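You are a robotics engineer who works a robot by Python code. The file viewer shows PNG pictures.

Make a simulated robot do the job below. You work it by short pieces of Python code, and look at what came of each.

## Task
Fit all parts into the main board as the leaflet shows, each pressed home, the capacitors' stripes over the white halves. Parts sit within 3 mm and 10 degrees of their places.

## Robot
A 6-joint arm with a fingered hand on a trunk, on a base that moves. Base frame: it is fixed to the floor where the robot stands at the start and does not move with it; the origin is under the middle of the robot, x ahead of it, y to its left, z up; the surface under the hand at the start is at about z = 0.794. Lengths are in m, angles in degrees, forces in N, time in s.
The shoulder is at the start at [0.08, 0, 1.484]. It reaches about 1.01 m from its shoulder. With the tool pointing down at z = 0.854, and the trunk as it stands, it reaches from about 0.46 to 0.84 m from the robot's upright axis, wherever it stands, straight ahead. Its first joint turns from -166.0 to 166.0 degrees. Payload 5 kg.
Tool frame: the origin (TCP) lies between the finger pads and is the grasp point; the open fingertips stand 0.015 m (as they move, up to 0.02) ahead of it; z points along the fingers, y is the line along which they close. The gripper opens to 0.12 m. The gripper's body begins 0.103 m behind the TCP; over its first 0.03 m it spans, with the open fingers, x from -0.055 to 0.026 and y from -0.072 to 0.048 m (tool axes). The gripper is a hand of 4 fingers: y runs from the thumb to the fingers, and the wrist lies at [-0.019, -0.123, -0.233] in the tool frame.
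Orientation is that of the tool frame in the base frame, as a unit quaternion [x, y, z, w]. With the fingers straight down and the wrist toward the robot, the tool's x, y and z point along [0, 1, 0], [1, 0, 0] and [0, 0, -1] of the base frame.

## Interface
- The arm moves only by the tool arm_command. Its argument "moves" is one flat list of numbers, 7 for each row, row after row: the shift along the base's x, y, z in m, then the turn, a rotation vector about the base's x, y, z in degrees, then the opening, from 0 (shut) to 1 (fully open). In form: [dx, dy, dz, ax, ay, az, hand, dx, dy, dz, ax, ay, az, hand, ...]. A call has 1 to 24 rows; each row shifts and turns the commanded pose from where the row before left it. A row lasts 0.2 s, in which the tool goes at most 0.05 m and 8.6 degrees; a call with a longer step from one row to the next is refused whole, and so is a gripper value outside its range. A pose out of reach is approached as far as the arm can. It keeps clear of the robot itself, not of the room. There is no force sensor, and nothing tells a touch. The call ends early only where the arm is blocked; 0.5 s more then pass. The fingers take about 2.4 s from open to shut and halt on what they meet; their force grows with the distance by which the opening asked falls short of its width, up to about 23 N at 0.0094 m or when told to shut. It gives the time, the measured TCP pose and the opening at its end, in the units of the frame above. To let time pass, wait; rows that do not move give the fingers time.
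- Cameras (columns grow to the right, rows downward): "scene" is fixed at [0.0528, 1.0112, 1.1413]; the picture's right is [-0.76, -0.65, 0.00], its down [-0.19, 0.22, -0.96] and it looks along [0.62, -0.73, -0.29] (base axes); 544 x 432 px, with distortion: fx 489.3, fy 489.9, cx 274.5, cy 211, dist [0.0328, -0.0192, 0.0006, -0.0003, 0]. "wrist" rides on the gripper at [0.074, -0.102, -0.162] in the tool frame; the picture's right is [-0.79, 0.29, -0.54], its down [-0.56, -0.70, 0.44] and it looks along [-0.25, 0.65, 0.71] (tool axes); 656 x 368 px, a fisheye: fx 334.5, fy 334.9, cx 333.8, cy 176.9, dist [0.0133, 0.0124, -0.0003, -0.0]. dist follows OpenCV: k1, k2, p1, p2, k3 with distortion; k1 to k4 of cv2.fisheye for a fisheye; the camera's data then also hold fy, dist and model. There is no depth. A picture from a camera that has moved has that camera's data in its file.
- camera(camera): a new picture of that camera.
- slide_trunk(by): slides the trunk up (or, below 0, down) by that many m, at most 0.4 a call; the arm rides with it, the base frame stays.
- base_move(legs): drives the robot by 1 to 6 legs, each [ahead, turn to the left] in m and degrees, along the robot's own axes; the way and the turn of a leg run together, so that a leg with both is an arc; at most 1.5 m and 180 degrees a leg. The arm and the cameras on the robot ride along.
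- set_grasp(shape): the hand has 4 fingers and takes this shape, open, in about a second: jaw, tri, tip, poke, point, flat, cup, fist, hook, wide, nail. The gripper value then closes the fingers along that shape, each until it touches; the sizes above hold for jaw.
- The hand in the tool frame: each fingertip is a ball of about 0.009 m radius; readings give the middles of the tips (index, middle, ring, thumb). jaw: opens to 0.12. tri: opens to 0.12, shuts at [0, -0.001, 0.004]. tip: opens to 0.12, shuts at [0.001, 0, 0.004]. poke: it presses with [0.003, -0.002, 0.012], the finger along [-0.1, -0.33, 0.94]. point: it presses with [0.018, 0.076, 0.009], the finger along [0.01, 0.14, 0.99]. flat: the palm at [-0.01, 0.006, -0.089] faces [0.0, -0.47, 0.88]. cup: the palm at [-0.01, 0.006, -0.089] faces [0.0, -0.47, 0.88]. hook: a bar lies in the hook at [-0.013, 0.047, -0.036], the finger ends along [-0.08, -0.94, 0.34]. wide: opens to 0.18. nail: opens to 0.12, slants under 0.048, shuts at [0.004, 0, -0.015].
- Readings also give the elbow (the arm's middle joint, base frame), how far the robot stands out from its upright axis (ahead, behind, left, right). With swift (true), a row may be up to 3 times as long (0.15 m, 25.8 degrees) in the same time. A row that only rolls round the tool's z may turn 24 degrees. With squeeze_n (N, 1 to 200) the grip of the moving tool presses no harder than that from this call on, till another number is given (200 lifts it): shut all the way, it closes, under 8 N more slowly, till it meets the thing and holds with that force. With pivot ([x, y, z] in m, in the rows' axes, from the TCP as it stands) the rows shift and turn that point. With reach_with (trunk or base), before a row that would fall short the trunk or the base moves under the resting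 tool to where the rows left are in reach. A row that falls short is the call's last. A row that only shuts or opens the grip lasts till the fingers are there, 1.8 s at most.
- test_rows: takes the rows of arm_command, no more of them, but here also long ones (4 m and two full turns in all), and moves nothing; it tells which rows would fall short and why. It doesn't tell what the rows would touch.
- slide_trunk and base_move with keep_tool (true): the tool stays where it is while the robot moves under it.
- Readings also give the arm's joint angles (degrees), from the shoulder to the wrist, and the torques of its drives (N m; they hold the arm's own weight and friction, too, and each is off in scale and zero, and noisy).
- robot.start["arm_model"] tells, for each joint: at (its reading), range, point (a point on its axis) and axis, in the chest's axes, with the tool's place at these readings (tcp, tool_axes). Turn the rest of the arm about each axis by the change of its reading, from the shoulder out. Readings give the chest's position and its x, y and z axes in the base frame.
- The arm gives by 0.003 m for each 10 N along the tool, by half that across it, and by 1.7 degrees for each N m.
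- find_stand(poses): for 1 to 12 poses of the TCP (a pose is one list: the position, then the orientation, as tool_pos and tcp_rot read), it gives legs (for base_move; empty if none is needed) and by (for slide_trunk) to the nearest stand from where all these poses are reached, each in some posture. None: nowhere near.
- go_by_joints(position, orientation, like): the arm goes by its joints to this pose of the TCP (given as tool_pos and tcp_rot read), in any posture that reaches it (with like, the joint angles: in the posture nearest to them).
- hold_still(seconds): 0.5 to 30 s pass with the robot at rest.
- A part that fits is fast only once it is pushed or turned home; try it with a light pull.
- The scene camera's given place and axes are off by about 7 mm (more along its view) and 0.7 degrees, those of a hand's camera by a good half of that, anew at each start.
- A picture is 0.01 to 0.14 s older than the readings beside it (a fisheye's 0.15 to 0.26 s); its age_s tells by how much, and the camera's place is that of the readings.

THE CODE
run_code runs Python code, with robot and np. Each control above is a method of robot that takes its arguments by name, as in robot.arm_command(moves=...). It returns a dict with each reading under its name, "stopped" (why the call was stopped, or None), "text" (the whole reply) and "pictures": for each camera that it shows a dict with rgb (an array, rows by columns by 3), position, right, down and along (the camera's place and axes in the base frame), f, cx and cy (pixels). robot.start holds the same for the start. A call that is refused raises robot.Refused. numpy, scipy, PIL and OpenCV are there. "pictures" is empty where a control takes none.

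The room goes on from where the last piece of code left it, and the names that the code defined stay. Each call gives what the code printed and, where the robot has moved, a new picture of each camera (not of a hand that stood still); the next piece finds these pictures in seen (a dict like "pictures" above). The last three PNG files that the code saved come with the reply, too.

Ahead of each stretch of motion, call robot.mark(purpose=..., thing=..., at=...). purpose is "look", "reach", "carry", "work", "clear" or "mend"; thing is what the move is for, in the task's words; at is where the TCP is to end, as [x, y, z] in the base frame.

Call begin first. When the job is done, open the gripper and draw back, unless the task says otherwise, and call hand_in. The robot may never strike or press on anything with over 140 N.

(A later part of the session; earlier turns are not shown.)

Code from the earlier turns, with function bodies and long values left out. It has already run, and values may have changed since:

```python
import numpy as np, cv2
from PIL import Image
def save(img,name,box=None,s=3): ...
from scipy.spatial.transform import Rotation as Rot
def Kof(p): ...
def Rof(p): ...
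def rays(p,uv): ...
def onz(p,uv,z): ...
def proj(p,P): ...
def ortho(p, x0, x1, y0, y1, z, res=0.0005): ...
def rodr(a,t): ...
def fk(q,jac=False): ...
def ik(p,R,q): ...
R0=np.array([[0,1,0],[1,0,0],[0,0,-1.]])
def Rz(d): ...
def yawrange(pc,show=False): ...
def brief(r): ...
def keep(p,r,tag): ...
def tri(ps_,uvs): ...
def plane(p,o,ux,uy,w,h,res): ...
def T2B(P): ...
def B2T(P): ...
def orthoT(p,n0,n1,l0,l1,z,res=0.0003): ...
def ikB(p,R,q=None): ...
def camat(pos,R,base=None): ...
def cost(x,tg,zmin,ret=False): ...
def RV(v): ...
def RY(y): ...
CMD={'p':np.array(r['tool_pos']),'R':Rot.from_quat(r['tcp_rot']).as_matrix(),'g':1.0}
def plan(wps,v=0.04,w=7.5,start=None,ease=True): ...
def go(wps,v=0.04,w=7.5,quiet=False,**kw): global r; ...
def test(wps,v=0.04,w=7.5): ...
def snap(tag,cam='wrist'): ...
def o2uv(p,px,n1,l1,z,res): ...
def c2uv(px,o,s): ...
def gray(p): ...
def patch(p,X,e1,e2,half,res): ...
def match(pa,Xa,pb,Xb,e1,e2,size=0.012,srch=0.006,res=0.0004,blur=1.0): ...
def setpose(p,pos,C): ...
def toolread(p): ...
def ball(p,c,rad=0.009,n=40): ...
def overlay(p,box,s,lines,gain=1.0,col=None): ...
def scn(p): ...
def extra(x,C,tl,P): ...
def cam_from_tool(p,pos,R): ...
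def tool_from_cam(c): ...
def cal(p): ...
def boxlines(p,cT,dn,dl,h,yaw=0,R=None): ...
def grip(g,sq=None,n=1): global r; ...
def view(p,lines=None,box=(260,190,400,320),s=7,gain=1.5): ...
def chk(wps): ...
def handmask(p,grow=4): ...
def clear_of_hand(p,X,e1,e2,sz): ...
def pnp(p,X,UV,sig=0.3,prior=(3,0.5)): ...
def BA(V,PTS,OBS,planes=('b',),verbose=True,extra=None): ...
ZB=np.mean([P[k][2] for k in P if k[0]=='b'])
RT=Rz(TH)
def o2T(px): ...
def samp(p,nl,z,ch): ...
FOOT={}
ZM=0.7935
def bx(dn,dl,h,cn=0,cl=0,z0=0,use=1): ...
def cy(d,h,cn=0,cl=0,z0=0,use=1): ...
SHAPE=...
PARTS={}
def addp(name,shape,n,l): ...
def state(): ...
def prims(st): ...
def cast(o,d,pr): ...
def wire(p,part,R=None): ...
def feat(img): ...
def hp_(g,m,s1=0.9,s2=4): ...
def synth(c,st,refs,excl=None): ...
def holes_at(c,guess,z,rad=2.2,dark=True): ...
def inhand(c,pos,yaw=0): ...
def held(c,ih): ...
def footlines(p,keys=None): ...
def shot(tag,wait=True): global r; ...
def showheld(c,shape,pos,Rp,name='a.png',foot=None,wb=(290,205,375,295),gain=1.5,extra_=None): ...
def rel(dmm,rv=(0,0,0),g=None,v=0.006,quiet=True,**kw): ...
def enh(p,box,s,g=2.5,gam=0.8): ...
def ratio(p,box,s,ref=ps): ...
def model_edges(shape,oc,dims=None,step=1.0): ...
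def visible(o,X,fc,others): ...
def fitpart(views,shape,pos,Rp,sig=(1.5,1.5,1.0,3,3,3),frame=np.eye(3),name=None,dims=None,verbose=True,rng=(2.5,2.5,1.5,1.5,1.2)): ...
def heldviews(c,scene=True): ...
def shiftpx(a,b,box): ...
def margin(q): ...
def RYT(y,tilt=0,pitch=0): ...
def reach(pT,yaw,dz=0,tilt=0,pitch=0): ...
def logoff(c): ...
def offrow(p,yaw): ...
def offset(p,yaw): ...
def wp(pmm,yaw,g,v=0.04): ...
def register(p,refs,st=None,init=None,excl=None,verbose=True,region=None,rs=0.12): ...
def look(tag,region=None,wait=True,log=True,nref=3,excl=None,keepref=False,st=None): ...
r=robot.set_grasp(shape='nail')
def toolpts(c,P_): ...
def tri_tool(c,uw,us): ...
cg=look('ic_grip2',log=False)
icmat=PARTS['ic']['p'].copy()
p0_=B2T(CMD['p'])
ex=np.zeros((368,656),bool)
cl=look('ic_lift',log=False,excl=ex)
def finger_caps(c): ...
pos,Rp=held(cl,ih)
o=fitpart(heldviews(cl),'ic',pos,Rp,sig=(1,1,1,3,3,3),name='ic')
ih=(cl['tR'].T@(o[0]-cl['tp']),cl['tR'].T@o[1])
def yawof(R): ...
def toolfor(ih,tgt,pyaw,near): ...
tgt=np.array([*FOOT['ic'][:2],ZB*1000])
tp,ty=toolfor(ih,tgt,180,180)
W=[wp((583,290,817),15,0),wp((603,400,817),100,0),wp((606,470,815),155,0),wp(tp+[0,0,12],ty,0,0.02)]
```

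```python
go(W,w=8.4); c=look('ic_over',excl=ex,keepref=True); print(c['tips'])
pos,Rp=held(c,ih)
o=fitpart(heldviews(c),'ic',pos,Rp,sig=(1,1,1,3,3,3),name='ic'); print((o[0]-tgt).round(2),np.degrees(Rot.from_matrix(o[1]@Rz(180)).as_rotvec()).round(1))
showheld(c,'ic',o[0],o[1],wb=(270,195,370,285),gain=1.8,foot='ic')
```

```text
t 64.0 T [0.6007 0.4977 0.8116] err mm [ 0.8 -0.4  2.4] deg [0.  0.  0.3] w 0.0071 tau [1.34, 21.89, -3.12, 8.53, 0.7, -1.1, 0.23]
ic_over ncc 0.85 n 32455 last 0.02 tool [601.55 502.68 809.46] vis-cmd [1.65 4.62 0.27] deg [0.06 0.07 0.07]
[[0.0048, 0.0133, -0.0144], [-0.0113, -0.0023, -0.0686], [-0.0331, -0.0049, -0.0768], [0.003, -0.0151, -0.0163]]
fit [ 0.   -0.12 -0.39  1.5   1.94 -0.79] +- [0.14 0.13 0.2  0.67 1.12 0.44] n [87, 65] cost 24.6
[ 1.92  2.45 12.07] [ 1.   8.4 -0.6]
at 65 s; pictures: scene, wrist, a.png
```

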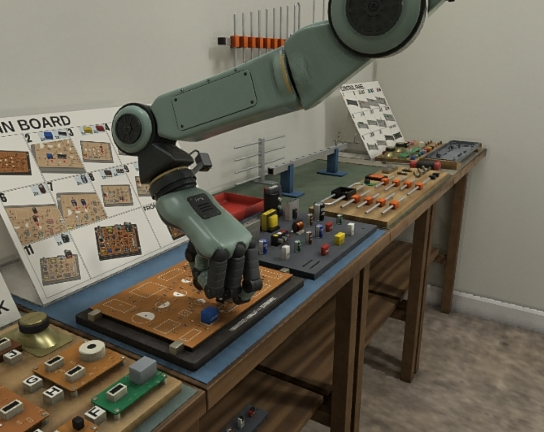

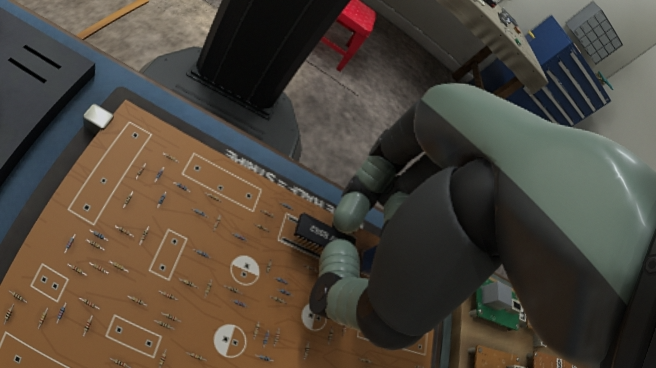

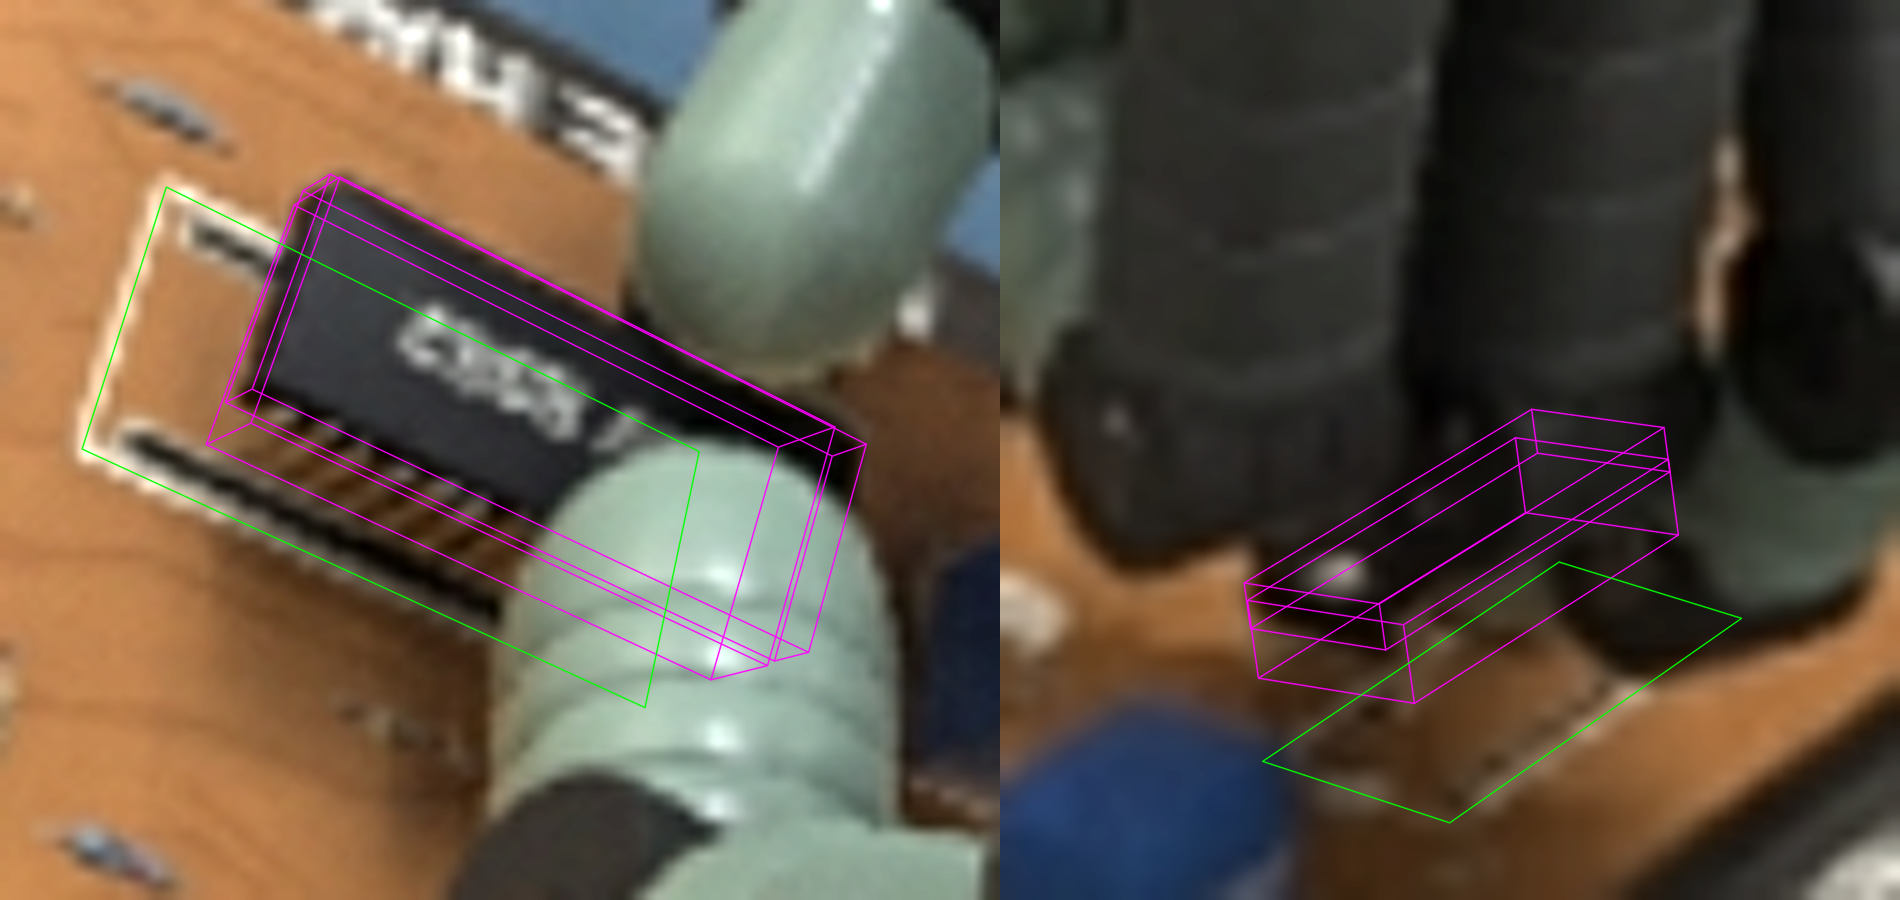

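```python
def align(c,pos,Rp,tgt,pyaw,h,lev=1.0,pin=4.0):
    """command pose that puts the pin tips over the holes with the part's bottom h mm up"""
    rv=Rot.from_matrix(Rz(pyaw)@Rp.T).as_rotvec(); rv[:2]*=lev; D=Rot.from_rotvec(rv).as_matrix()
    tip=pos+Rp@[0,0,-pin]; newtp=np.array(tgt)+[0,0,h-pin]+D@(c['tp']-tip)
    return B2T(CMD['p'])+(newtp-c['tp'])/1000, RT@D@RT.T@CMD['R'], newtp-c['tp'], np.degrees(rv)
Rfit=Rot.from_rotvec(np.radians([0.8,7.5,-0.7])).as_matrix()@Rz(180)
ih=(c['tR'].T@(o[0]-c['tp']),c['tR'].T@Rfit)
pc,Rc,d,rv=align(c,o[0],Rfit,tgt,180,6.5,lev=0.85); print(d,rv)
W=[(pc,Rc,0,0.004)]
if chk(W):
    go(W,w=3.5); c=look('ic_6',excl=ex); pos,Rp=held(c,ih)
    o=fitpart(heldviews(c),'ic',pos,Rp,sig=(.7,.7,.7,2,2,2),name='ic'); print((pos-tgt).round(2),(o[0]-tgt).round(2),np.degrees(Rot.from_matrix(o[1]@Rz(180)).as_rotvec()).round(1))
    SHAPE['ic']=[bx(13.5,37,4.6,z0=0.8),bx(14.8,33,2.5,z0=-4,use=0)]
    showheld(c,'ic',o[0],o[1],wb=(270,195,370,285),gain=1.8)
    Image.fromarray(enh(c,(280,200,350,265),16,2.2)).save('b.png')
```

```text
[-1.31439022 -2.53098676 -5.76128285] [-0.68  -6.375  0.7  ]
ik ok True lo [ -14.   30.    0.   32.   11. -107. -159.] hi [ -13.   39.    0.   48.   13. -106. -158.]
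t 65.4 T [0.5988 0.4973 0.8036] err mm [0.2 1.7 0.2] deg [-0.07 -0.07  0.17] w 0.0072 tau [1.04, 20.03, -3.14, 9.94, 0.4, -0.96, 0.22]
ic_6 ncc 0.99 n 33953 last 0.02 tool [598.97 499.64 803.15] vis-cmd [ 0.38  4.12 -0.28] deg [-0.01 -0.11  0.05]
fit [ 0.37  0.08  0.14 -0.86  0.51  0.55] +- [0.13 0.12 0.23 0.67 1.01 0.46] n [79, 51] cost 12.7
[-1.21 -0.51  5.97] [-0.87 -0.47  6.11] [-0.8  1.4  0.5]
at 66 s; pictures: scene, wrist, a.png, b.png
```

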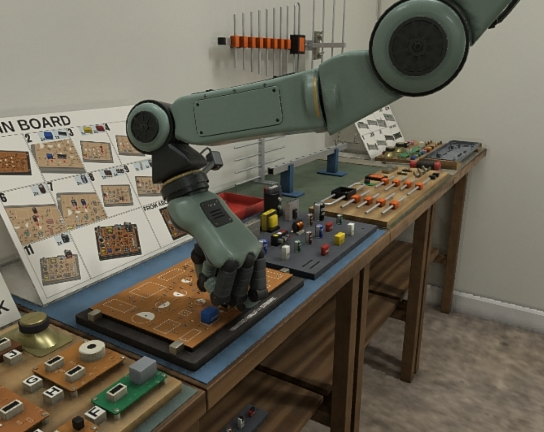

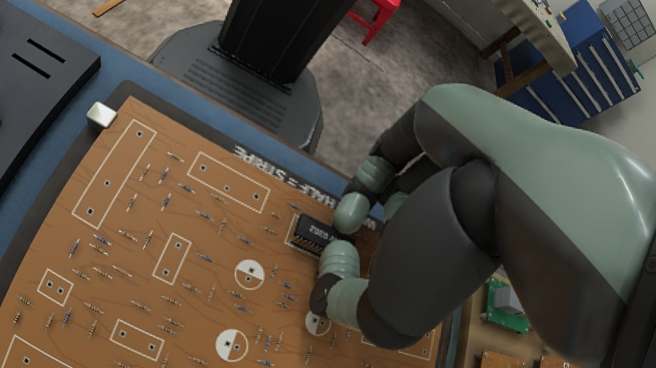

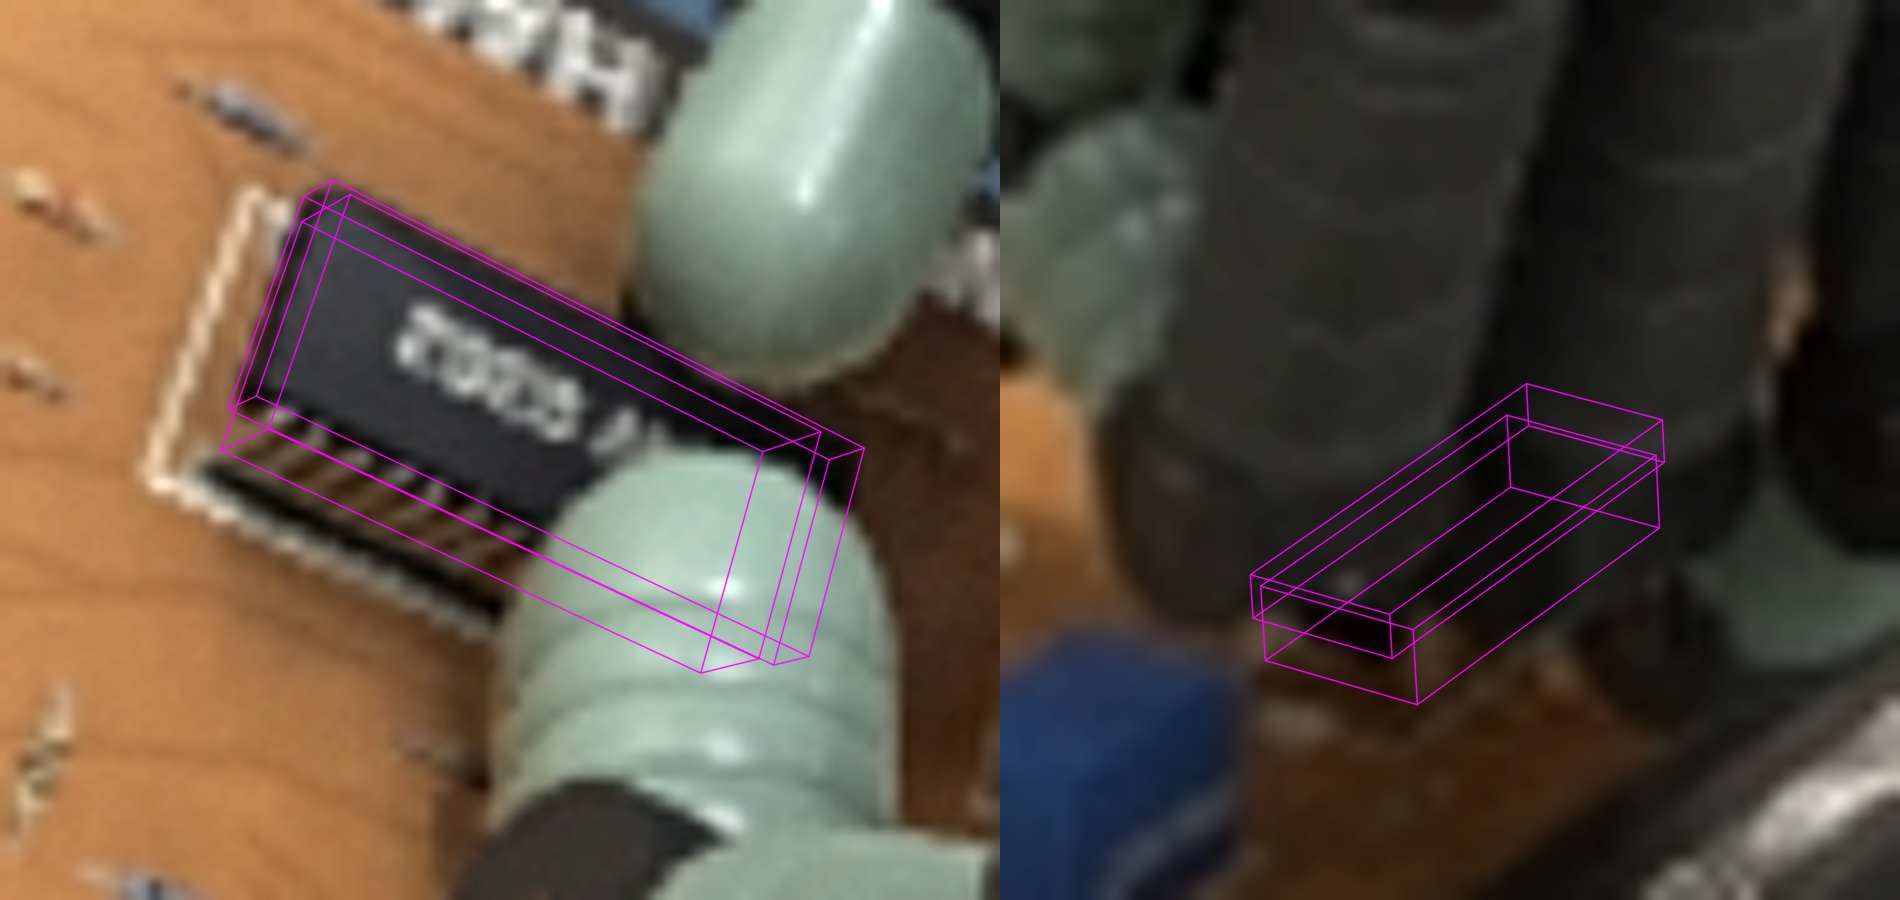

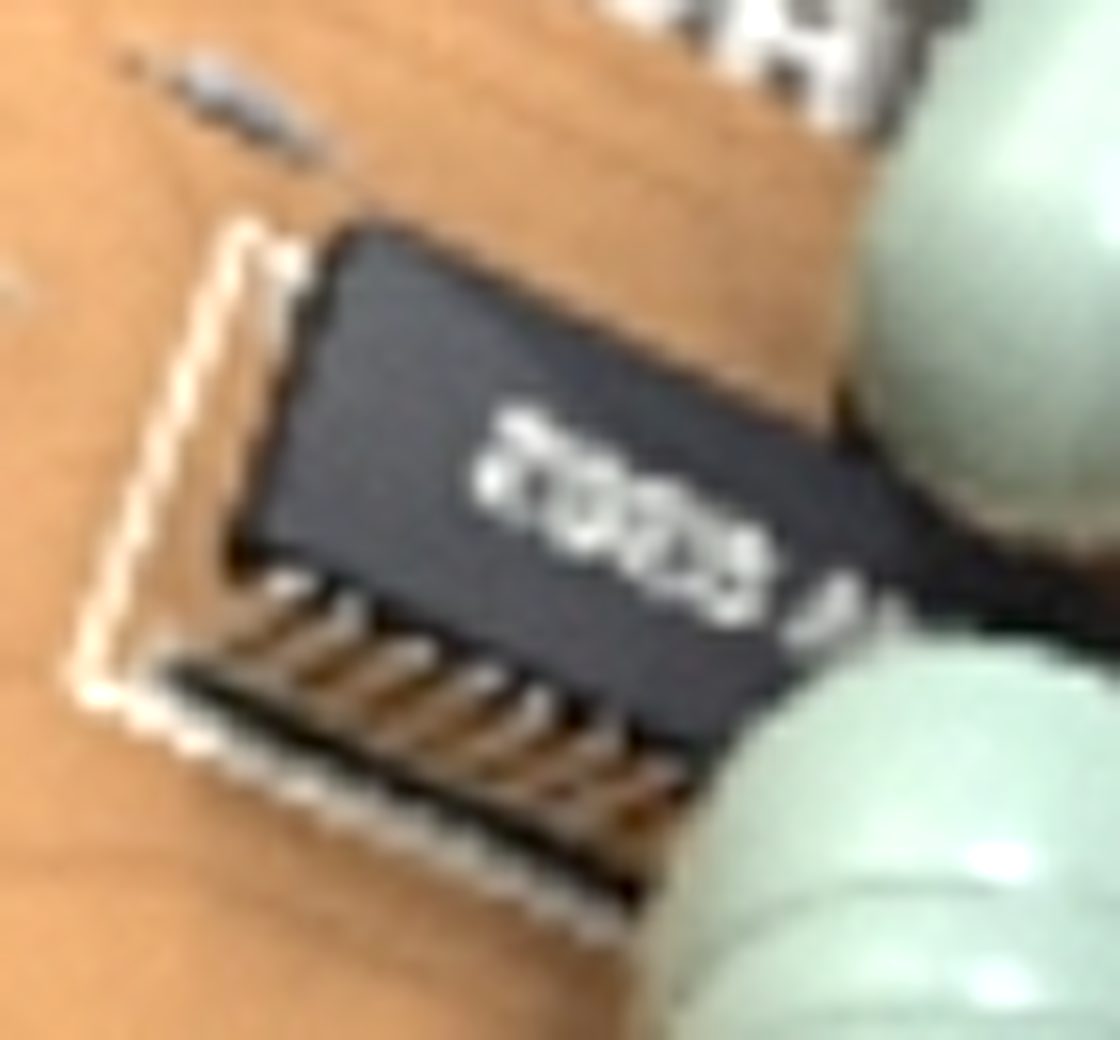

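```python
robot.mark(purpose='work',thing='chip',at=[float(x) for x in T2B((0.599,0.499,0.797))])
ih=(c['tR'].T@((o[0]+pos)/2-c['tp']),ih[1])
p0_=B2T(CMD['p']); Rc=CMD['R']
go([(p0_+np.array([1.15,0.55,-0.6])/1000,Rc,0,0.0008),(p0_+np.array([1.15,0.55,-6.5])/1000,Rc,0,0.002)])
c=look('ic_in',excl=ex,log=False); pos,Rp=held(c,ih)
o=fitpart(heldviews(c,False),'ic',pos,Rp,sig=(.7,.7,1,2,3,2),name='ic'); print((pos-tgt).round(2),(o[0]-tgt).round(2),np.degrees(Rot.from_matrix(o[1]@Rz(180)).as_rotvec()).round(1),c['tips'],r['joint torques'])
Image.fromarray(np.hstack([enh(c,(280,200,350,265),13,2.2),overlay(c,(280,200,350,265),13,wire(c,dict(shape='ic',p=tgt,yaw=180))[:2],2.2)])).save('b.png')
```

```text
t 67.1 T [0.5987 0.4978 0.799 ] err mm [-1.   1.7  2.1] deg [-0.16 -0.14  0.17] w 0.0085 tau [2.43, 19.73, -2.74, 8.93, -0.08, 0.47, 0.01]
ic_in ncc 0.99 n 34950 last 0.03 tool [599.97 500.88 798.28] vis-cmd [0.22 4.8  1.36] deg [-0.05 -0.03  0.11]
fit [-0.89  0.48  1.38 -3.03  3.2  -0.91] +- [0.36 0.31 0.7  0.91 1.55 0.73] n [58] cost 20.6
[-0.02  0.75  1.18] [-1.07  1.09  2.58] [-3.   4.2 -0.9] [[0.0053, 0.0129, -0.0147], [-0.0113, -0.0023, -0.0686], [-0.0331, -0.0049, -0.0768], [0.0025, -0.0155, -0.0168]] [2.03, 19.42, -2.72, 8.65, -0.15, 0.44, 0.11]
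at 68 s; pictures: scene, wrist, b.png
```

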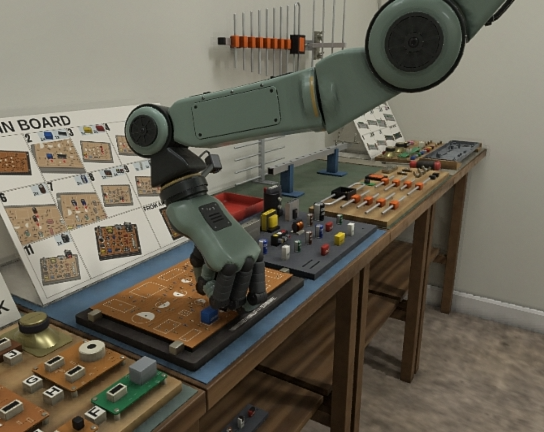

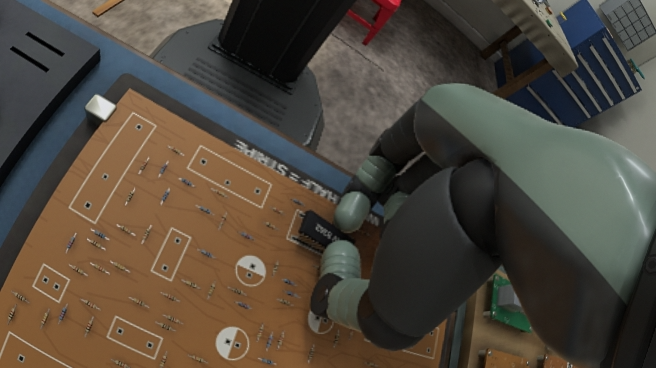

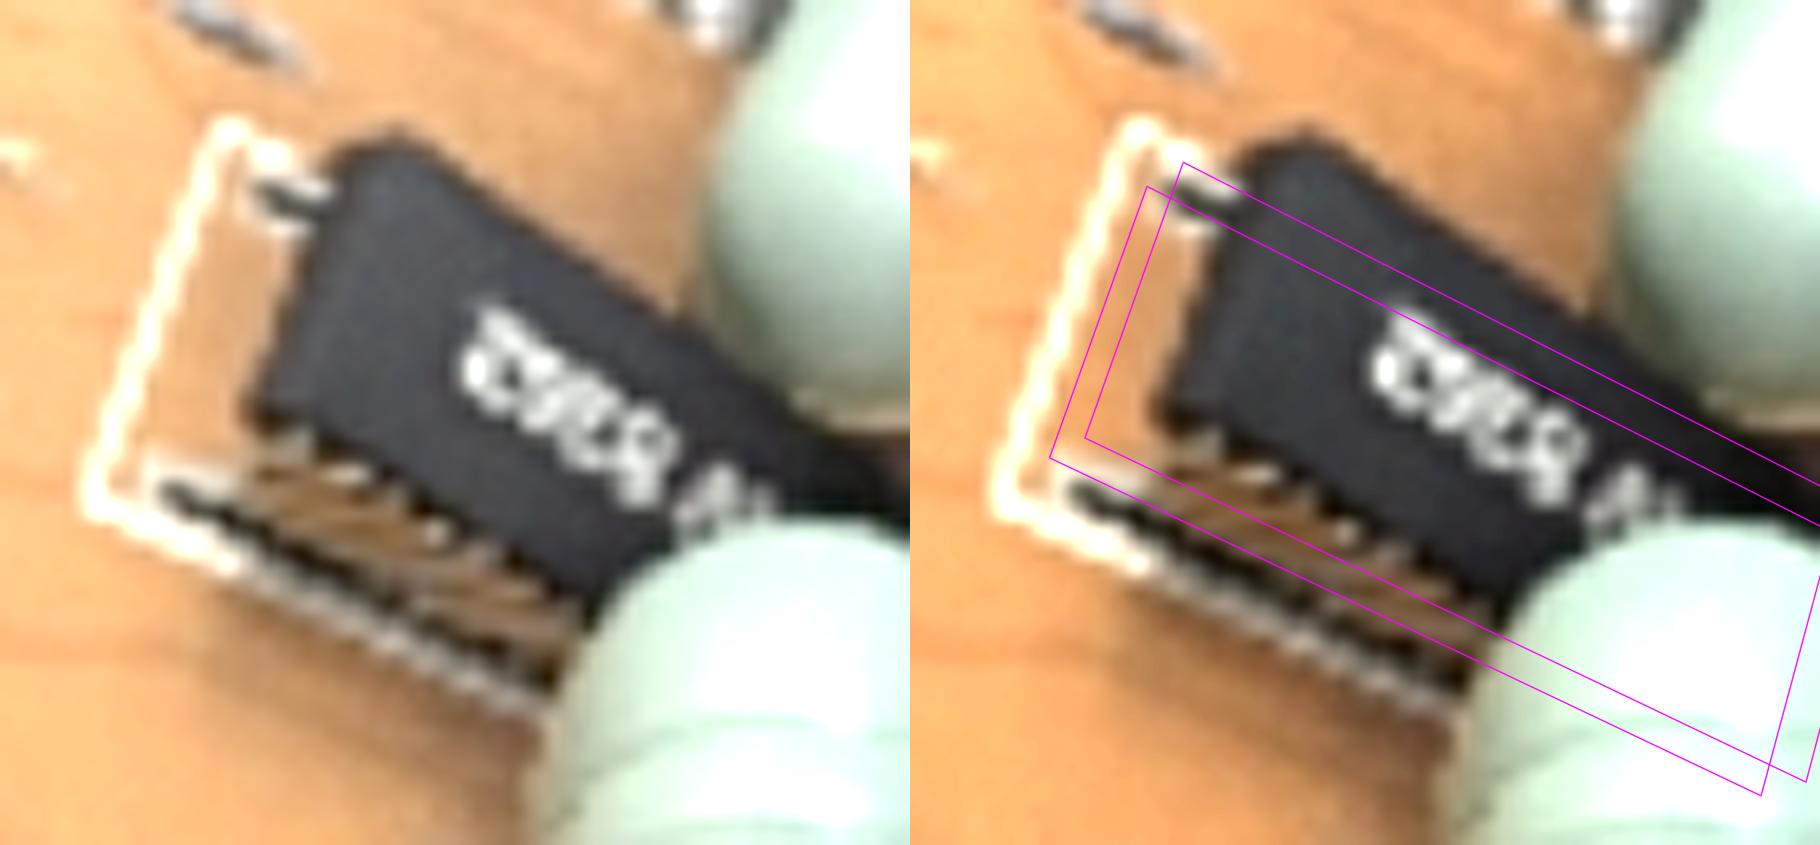

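```python
best=[]
for a in(-8,-12,-16,-20):
    D=Rot.from_euler('x',a,degrees=True).as_matrix(); piv=pos+[0,8.5,3]
    o=fitpart(heldviews(c),'ic',piv+D@(pos-piv),D@Rp,sig=(.7,1,1,4,3,2),name='ic',rng=(3,2.5,2,1.5,1.2)); best.append(o)
    print(a,round(o[2],2),(o[0]-tgt).round(2),np.degrees(Rot.from_matrix(o[1]@Rz(180)).as_rotvec()).round(1))
o=min(best,key=lambda q:q[2])
for a in(-7.35,7.35):
    for b in(-16.5,16.5): print('pin',(o[0]+o[1]@[a,b,-4]-tgt).round(1))
showheld(c,'ic',o[0],o[1],wb=(270,195,370,285),gain=1.8)
Image.fromarray(enh(c['scene'],(200,285,260,325),22,3.5,0.7)).save('b.png')
```

```text
fit [-0.59 -1.22  0.48 -4.29  6.08 -2.19] +- [0.12 0.18 0.21 0.73 1.09 0.47] n [68, 59] cost 17.5
-8 0.39 [-0.92 -1.    2.93] [-12.3   7.3  -1.9]
fit [-0.61  0.19 -0.54 -4.66  6.48 -0.13] +- [0.13 0.16 0.26 0.66 1.07 0.45] n [75, 55] cost 21.5
-12 0.45 [-0.94  0.29  2.56] [-16.6   7.5   0.4]
fit [-0.54 -0.03 -0.96 -0.8   6.33 -0.27] +- [0.14 0.17 0.27 0.67 1.05 0.46] n [75, 53] cost 21.1
-16 0.45 [-0.86  0.19  2.71] [-16.8   7.3   0.5]
fit [-0.41 -0.34 -1.25  2.81  6.47 -0.32] +- [0.15 0.17 0.28 0.71 1.05 0.49] n [75, 51] cost 21.5
-20 0.46 [-0.73  0.03  3.  ] [-17.2   7.5   0.7]
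pin [ 6.2 13.9 -5.4]
pin [  5.6 -18.3   1.7]
pin [-8.4 14.6 -3.6]
pin [ -9.  -17.6   3.5]
at 68 s; pictures: a.png, b.png
```

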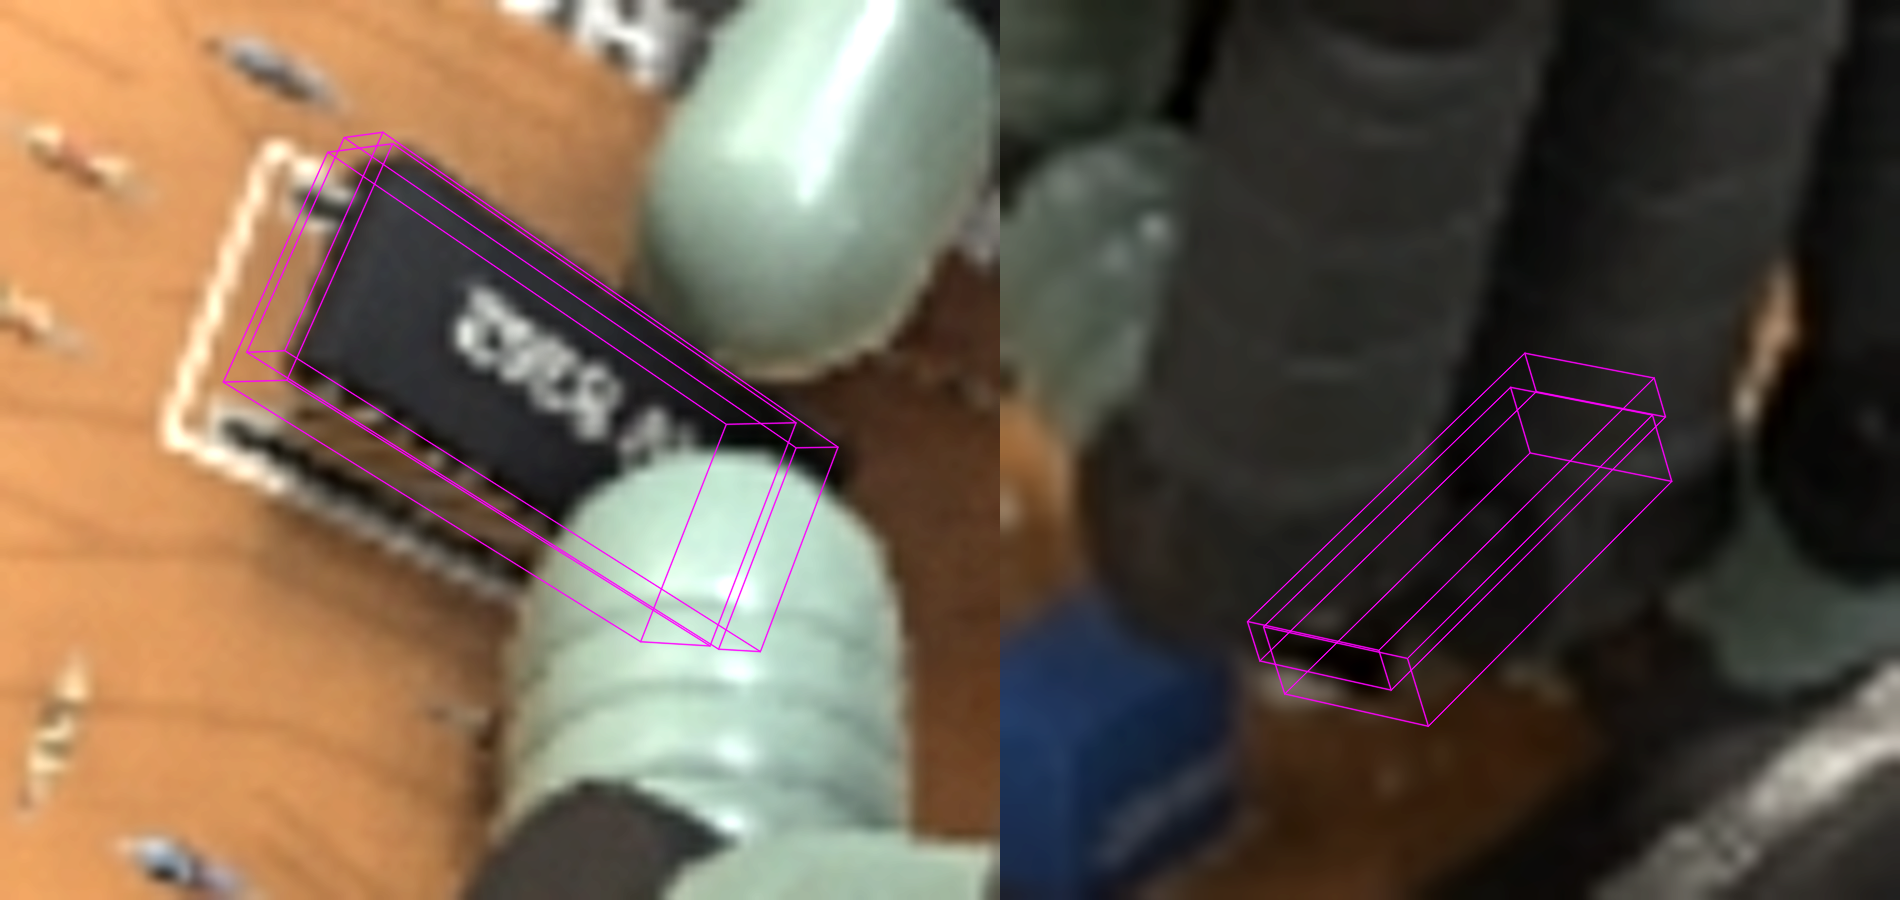

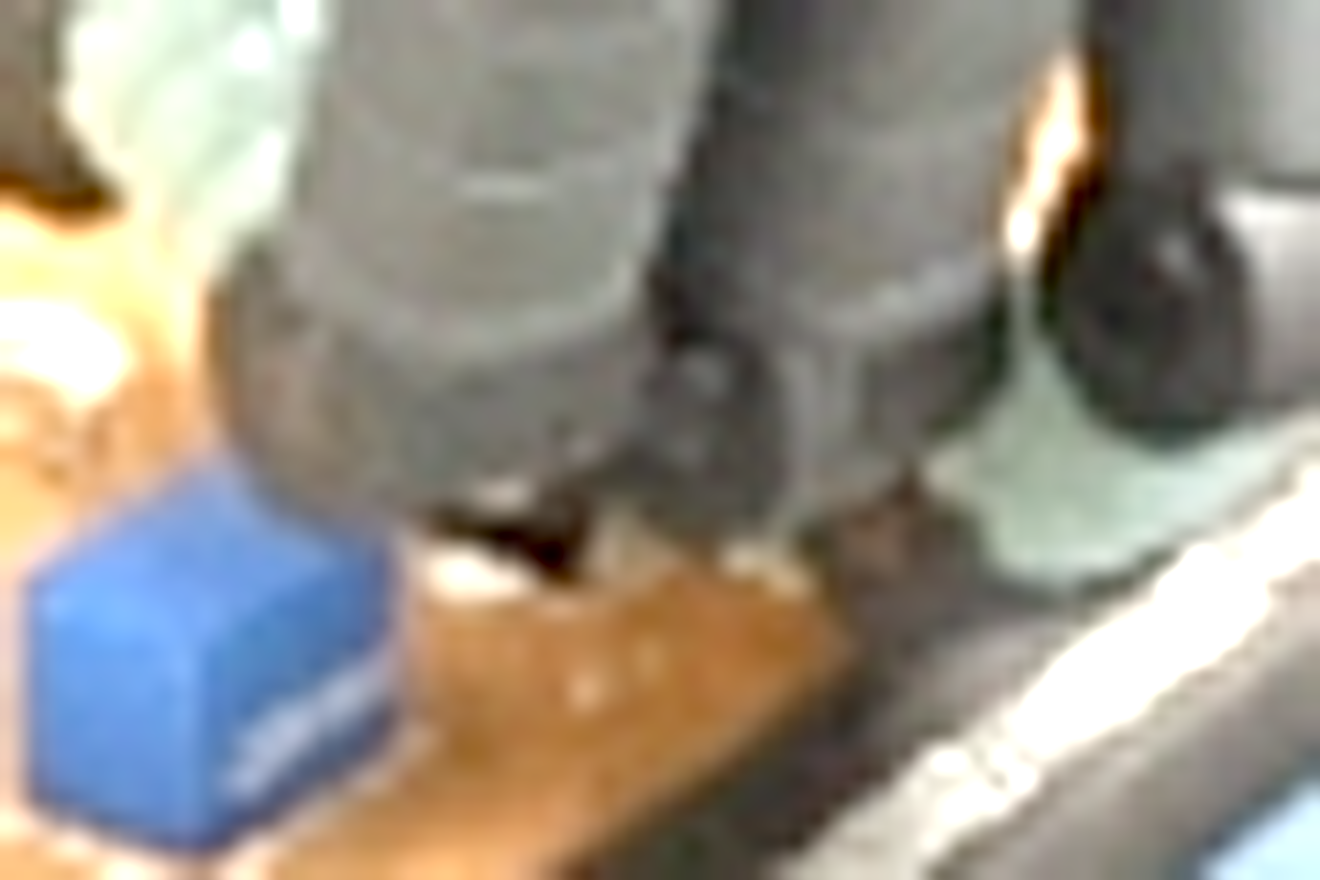

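```python
robot.mark(purpose='work',thing='chip',at=[float(x) for x in T2B((0.600,0.484,0.822))])
grip(0.18)
PARTS['ic'].update(p=tgt.copy(),yaw=180.0,on='board')
p0_=B2T(CMD['p'])
W=[(p0_+np.array([0,0,12])/1000,CMD['R'],0.18,0.008),wp((602,490,826),150,0.18,0.015),wp((600.3,484,842),92,0.18,0.015)]
chk(W); go(W,w=8.4)
r=robot.set_grasp(shape='tip'); CMD['g']=1.0
c=look('ic_loose')
best=[]
for a in(-4,-10,-16):
    D=Rot.from_euler('x',a,degrees=True).as_matrix(); piv=tgt+[0,17,0]
    o=fitpart(heldviews(c),'ic',piv+D@(tgt-piv),D@Rz(180),sig=(1,1,1.5,4,3,2),name='ic',rng=(3,2.5,2,1.5,1.2)); best.append(o)
    print(a,round(o[2],2),(o[0]-tgt).round(2),np.degrees(Rot.from_matrix(o[1]@Rz(180)).as_rotvec()).round(1))
o=min(best,key=lambda q:q[2])
showheld(c,'ic',o[0],o[1],wb=(260,215,350,315),gain=1.8,foot='ic')
```

```text
t 69.1 grip w 0.0245 tips [0.0038, 0.0222, -0.0153] [0.0029, -0.0208, -0.0157] err [1.2 0.4 1.6] None
ik ok True lo [ -14.   13.    0.   45.   11. -109. -158.] hi [  1.  32.   0.  79.  37. -93. -90.]
t 72.0 T [0.5985 0.4811 0.8407] err mm [ 0.  -0.1 -0.4] deg [0.02 0.34 0.01] w 0.0225 tau [0.86, 16.0, -2.67, 10.46, 1.62, 0.19, 0.2]
ic_loose ncc 0.93 n 5127 last 0.05 tool [600.98 483.71 840.15] vis-cmd [ 2.47  2.54 -0.94] deg [0.13 0.15 0.28]
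fit [ 0.15 -0.35  1.6  -5.88 -6.35  1.65] +- [0.1  0.14 0.18 0.49 1.17 0.36] n [102, 130] cost 28.6
-4 0.4 [ 0.46 -0.59  2.84] [-9.9 -6.4  1.4]
fit [-0.32  0.17  0.66 -3.24 -4.28  0.07] +- [0.09 0.12 0.17 0.45 1.03 0.35] n [118, 120] cost 25.0
-10 0.33 [-0.12  0.27  3.65] [-13.2  -4.3  -0.3]
fit [-0.34 -0.53 -0.98  2.7  -4.24  0.27] +- [0.09 0.12 0.17 0.45 1.01 0.37] n [118, 122] cost 25.6
-16 0.34 [-0.13  0.26  3.68] [-13.3  -4.2  -0.3]
at 73 s; pictures: scene, wrist, a.png
```

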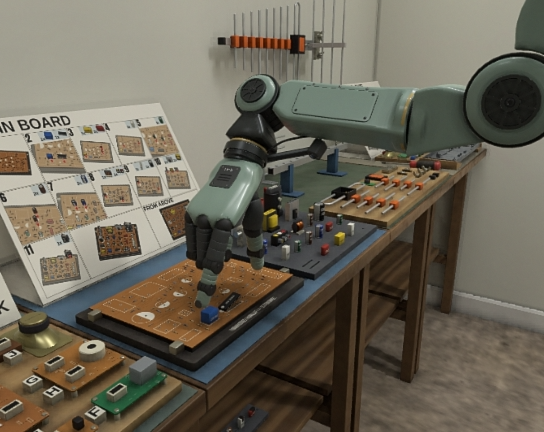

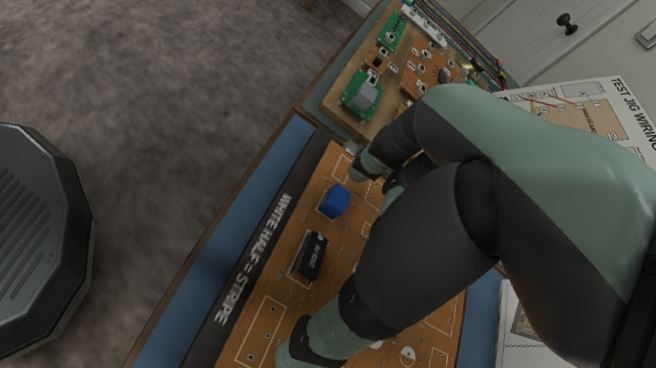

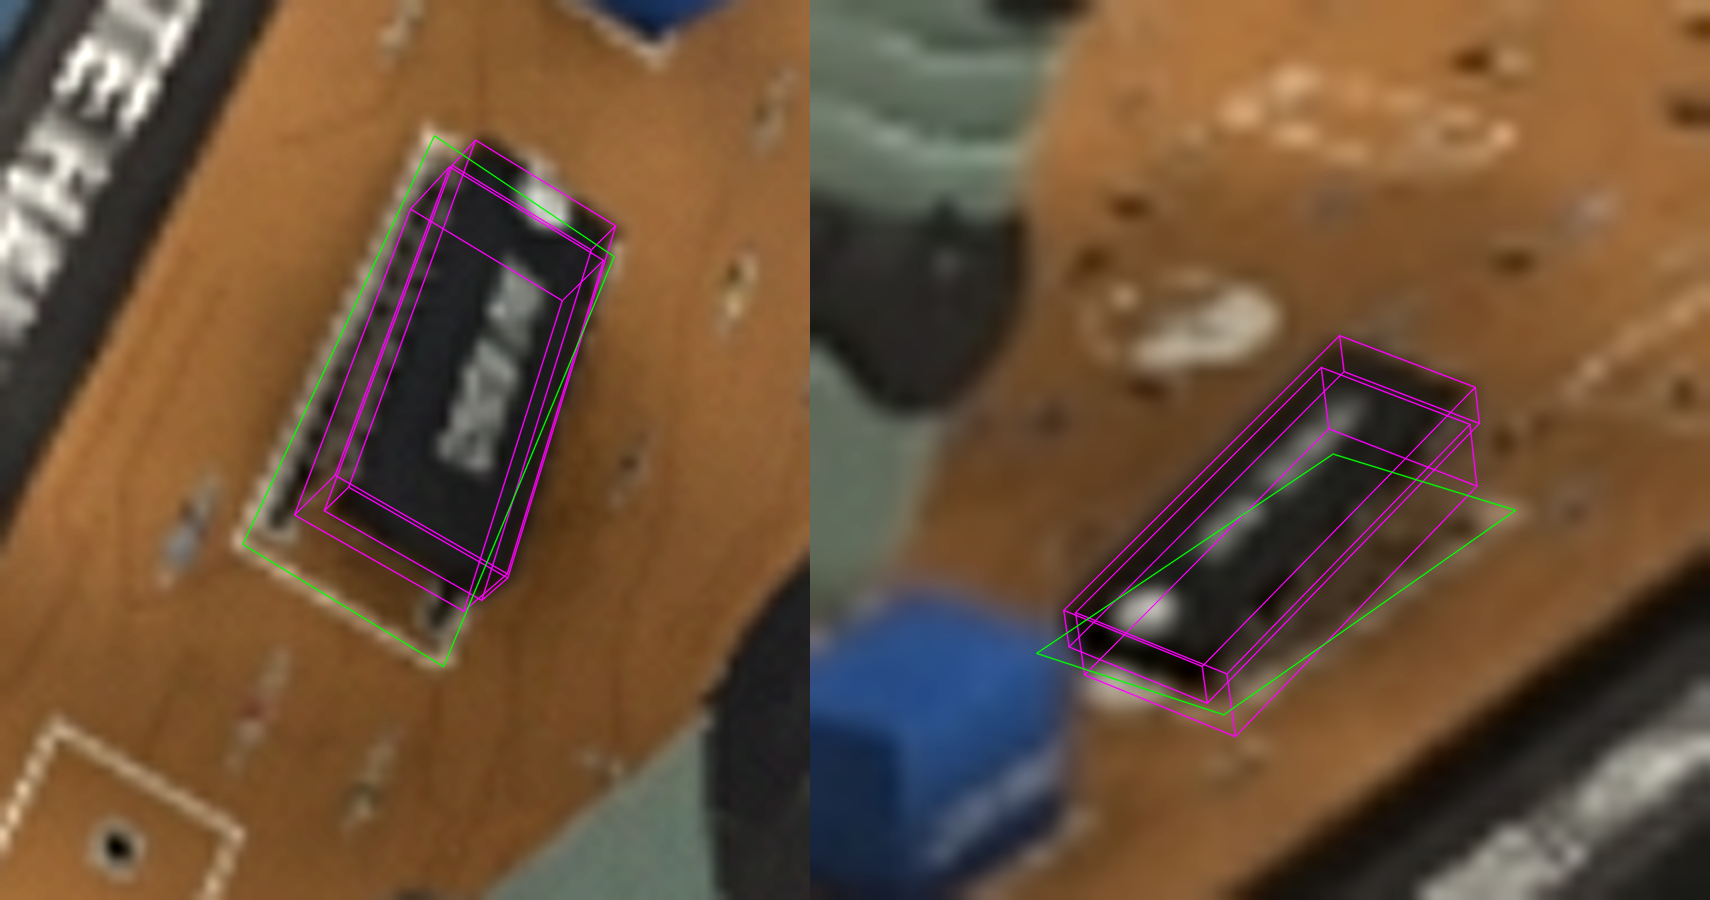

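```python
d=np.array([601.2,485.8,838])-c['tp']; p0_=B2T(CMD['p'])
go([(p0_+d/1000,RY(90),0.05,0.0003)],quiet=True); grip(0.05)
p0_=B2T(CMD['p'])
go([(p0_+np.array([0,0,-9])/1000,RY(90),0.05,0.005),(p0_+np.array([0,0,-21.5])/1000,RY(90),0.05,0.0025)])
c=look('ic_press',log=False); print(c['tips'],r['joint torques'])
showheld(c,'ic',tgt,Rz(180),wb=(280,205,370,305),gain=2.2)
```

```text
t 76.8 grip w 0.0067 tips [0.0012, 0.0111, 0.0044] [-0.0005, -0.0121, 0.003] err [ 1.3 -0.5 -0.2] None
t 78.4 T [0.5982 0.4848 0.8225] err mm [-0.5  1.5  5.1] deg [0.13 0.22 0.39] w 0.0074 tau [1.55, 12.19, -3.03, 7.09, 0.16, 1.11, -0.16]
ic_press ncc 0.96 n 5351 last 0.03 tool [600.18 486.3  822.23] vis-cmd [1.45 3.04 4.79] deg [0.33 0.29 0.2 ]
[[0.0013, 0.0125, 0.0055], [-0.0109, -0.0043, -0.0561], [-0.0327, -0.008, -0.0649], [-0.0002, -0.0137, 0.0048]] [1.08, 12.71, -3.0, 7.78, 0.18, 1.12, -0.09]
at 79 s; pictures: scene, wrist, a.png
```

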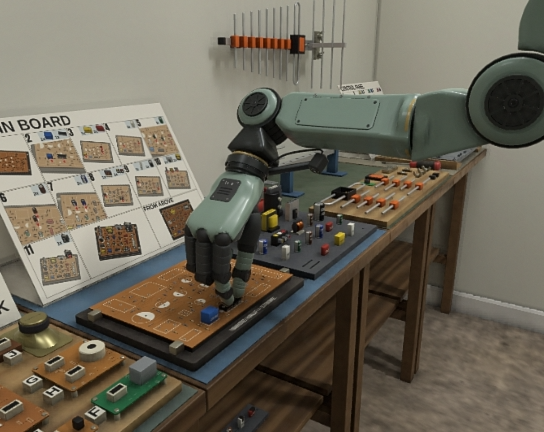

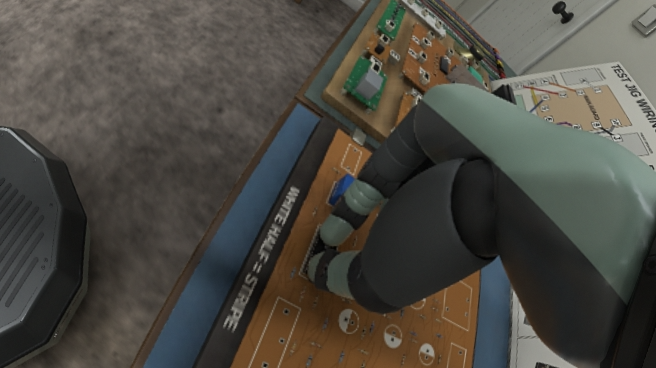

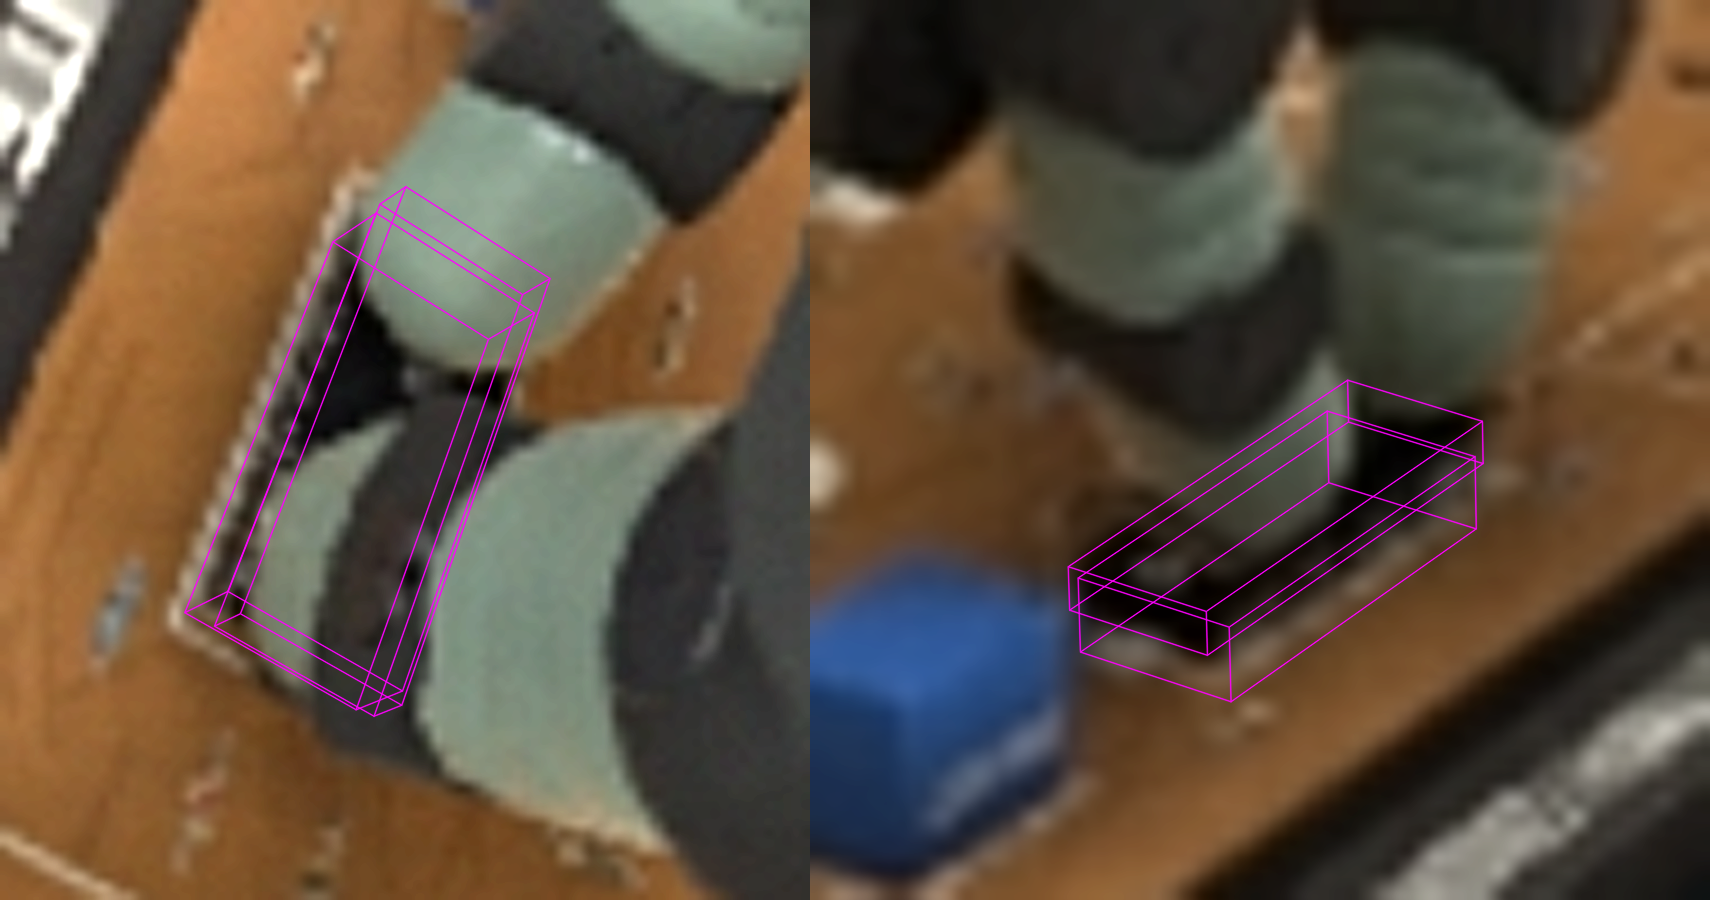

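```python
cA=c
rel([0,0,-4],v=0.002); c=look('ic_press2',log=False); print(c['tips'],r['joint torques'])
print('scene shift',shiftpx(cA['scene'],c['scene'],(222,305,234,311)).round(2))
showheld(c,'ic',tgt,Rz(180),wb=(280,205,370,305),gain=2.2)
```

```text
ic_press2 ncc 0.96 n 5243 last 0.01 tool [600.24 486.92 821.31] vis-cmd [1.51 3.66 7.87] deg [0.77 0.28 0.17]
[[0.0023, 0.0111, 0.0048], [-0.0109, -0.0043, -0.0561], [-0.0327, -0.008, -0.0649], [0.0006, -0.0153, 0.0038]] [0.37, 10.81, -2.85, 5.48, -0.49, 1.38, -0.35]
scene shift [-0.01 -0.03]
at 80 s; pictures: scene, wrist, a.png
```

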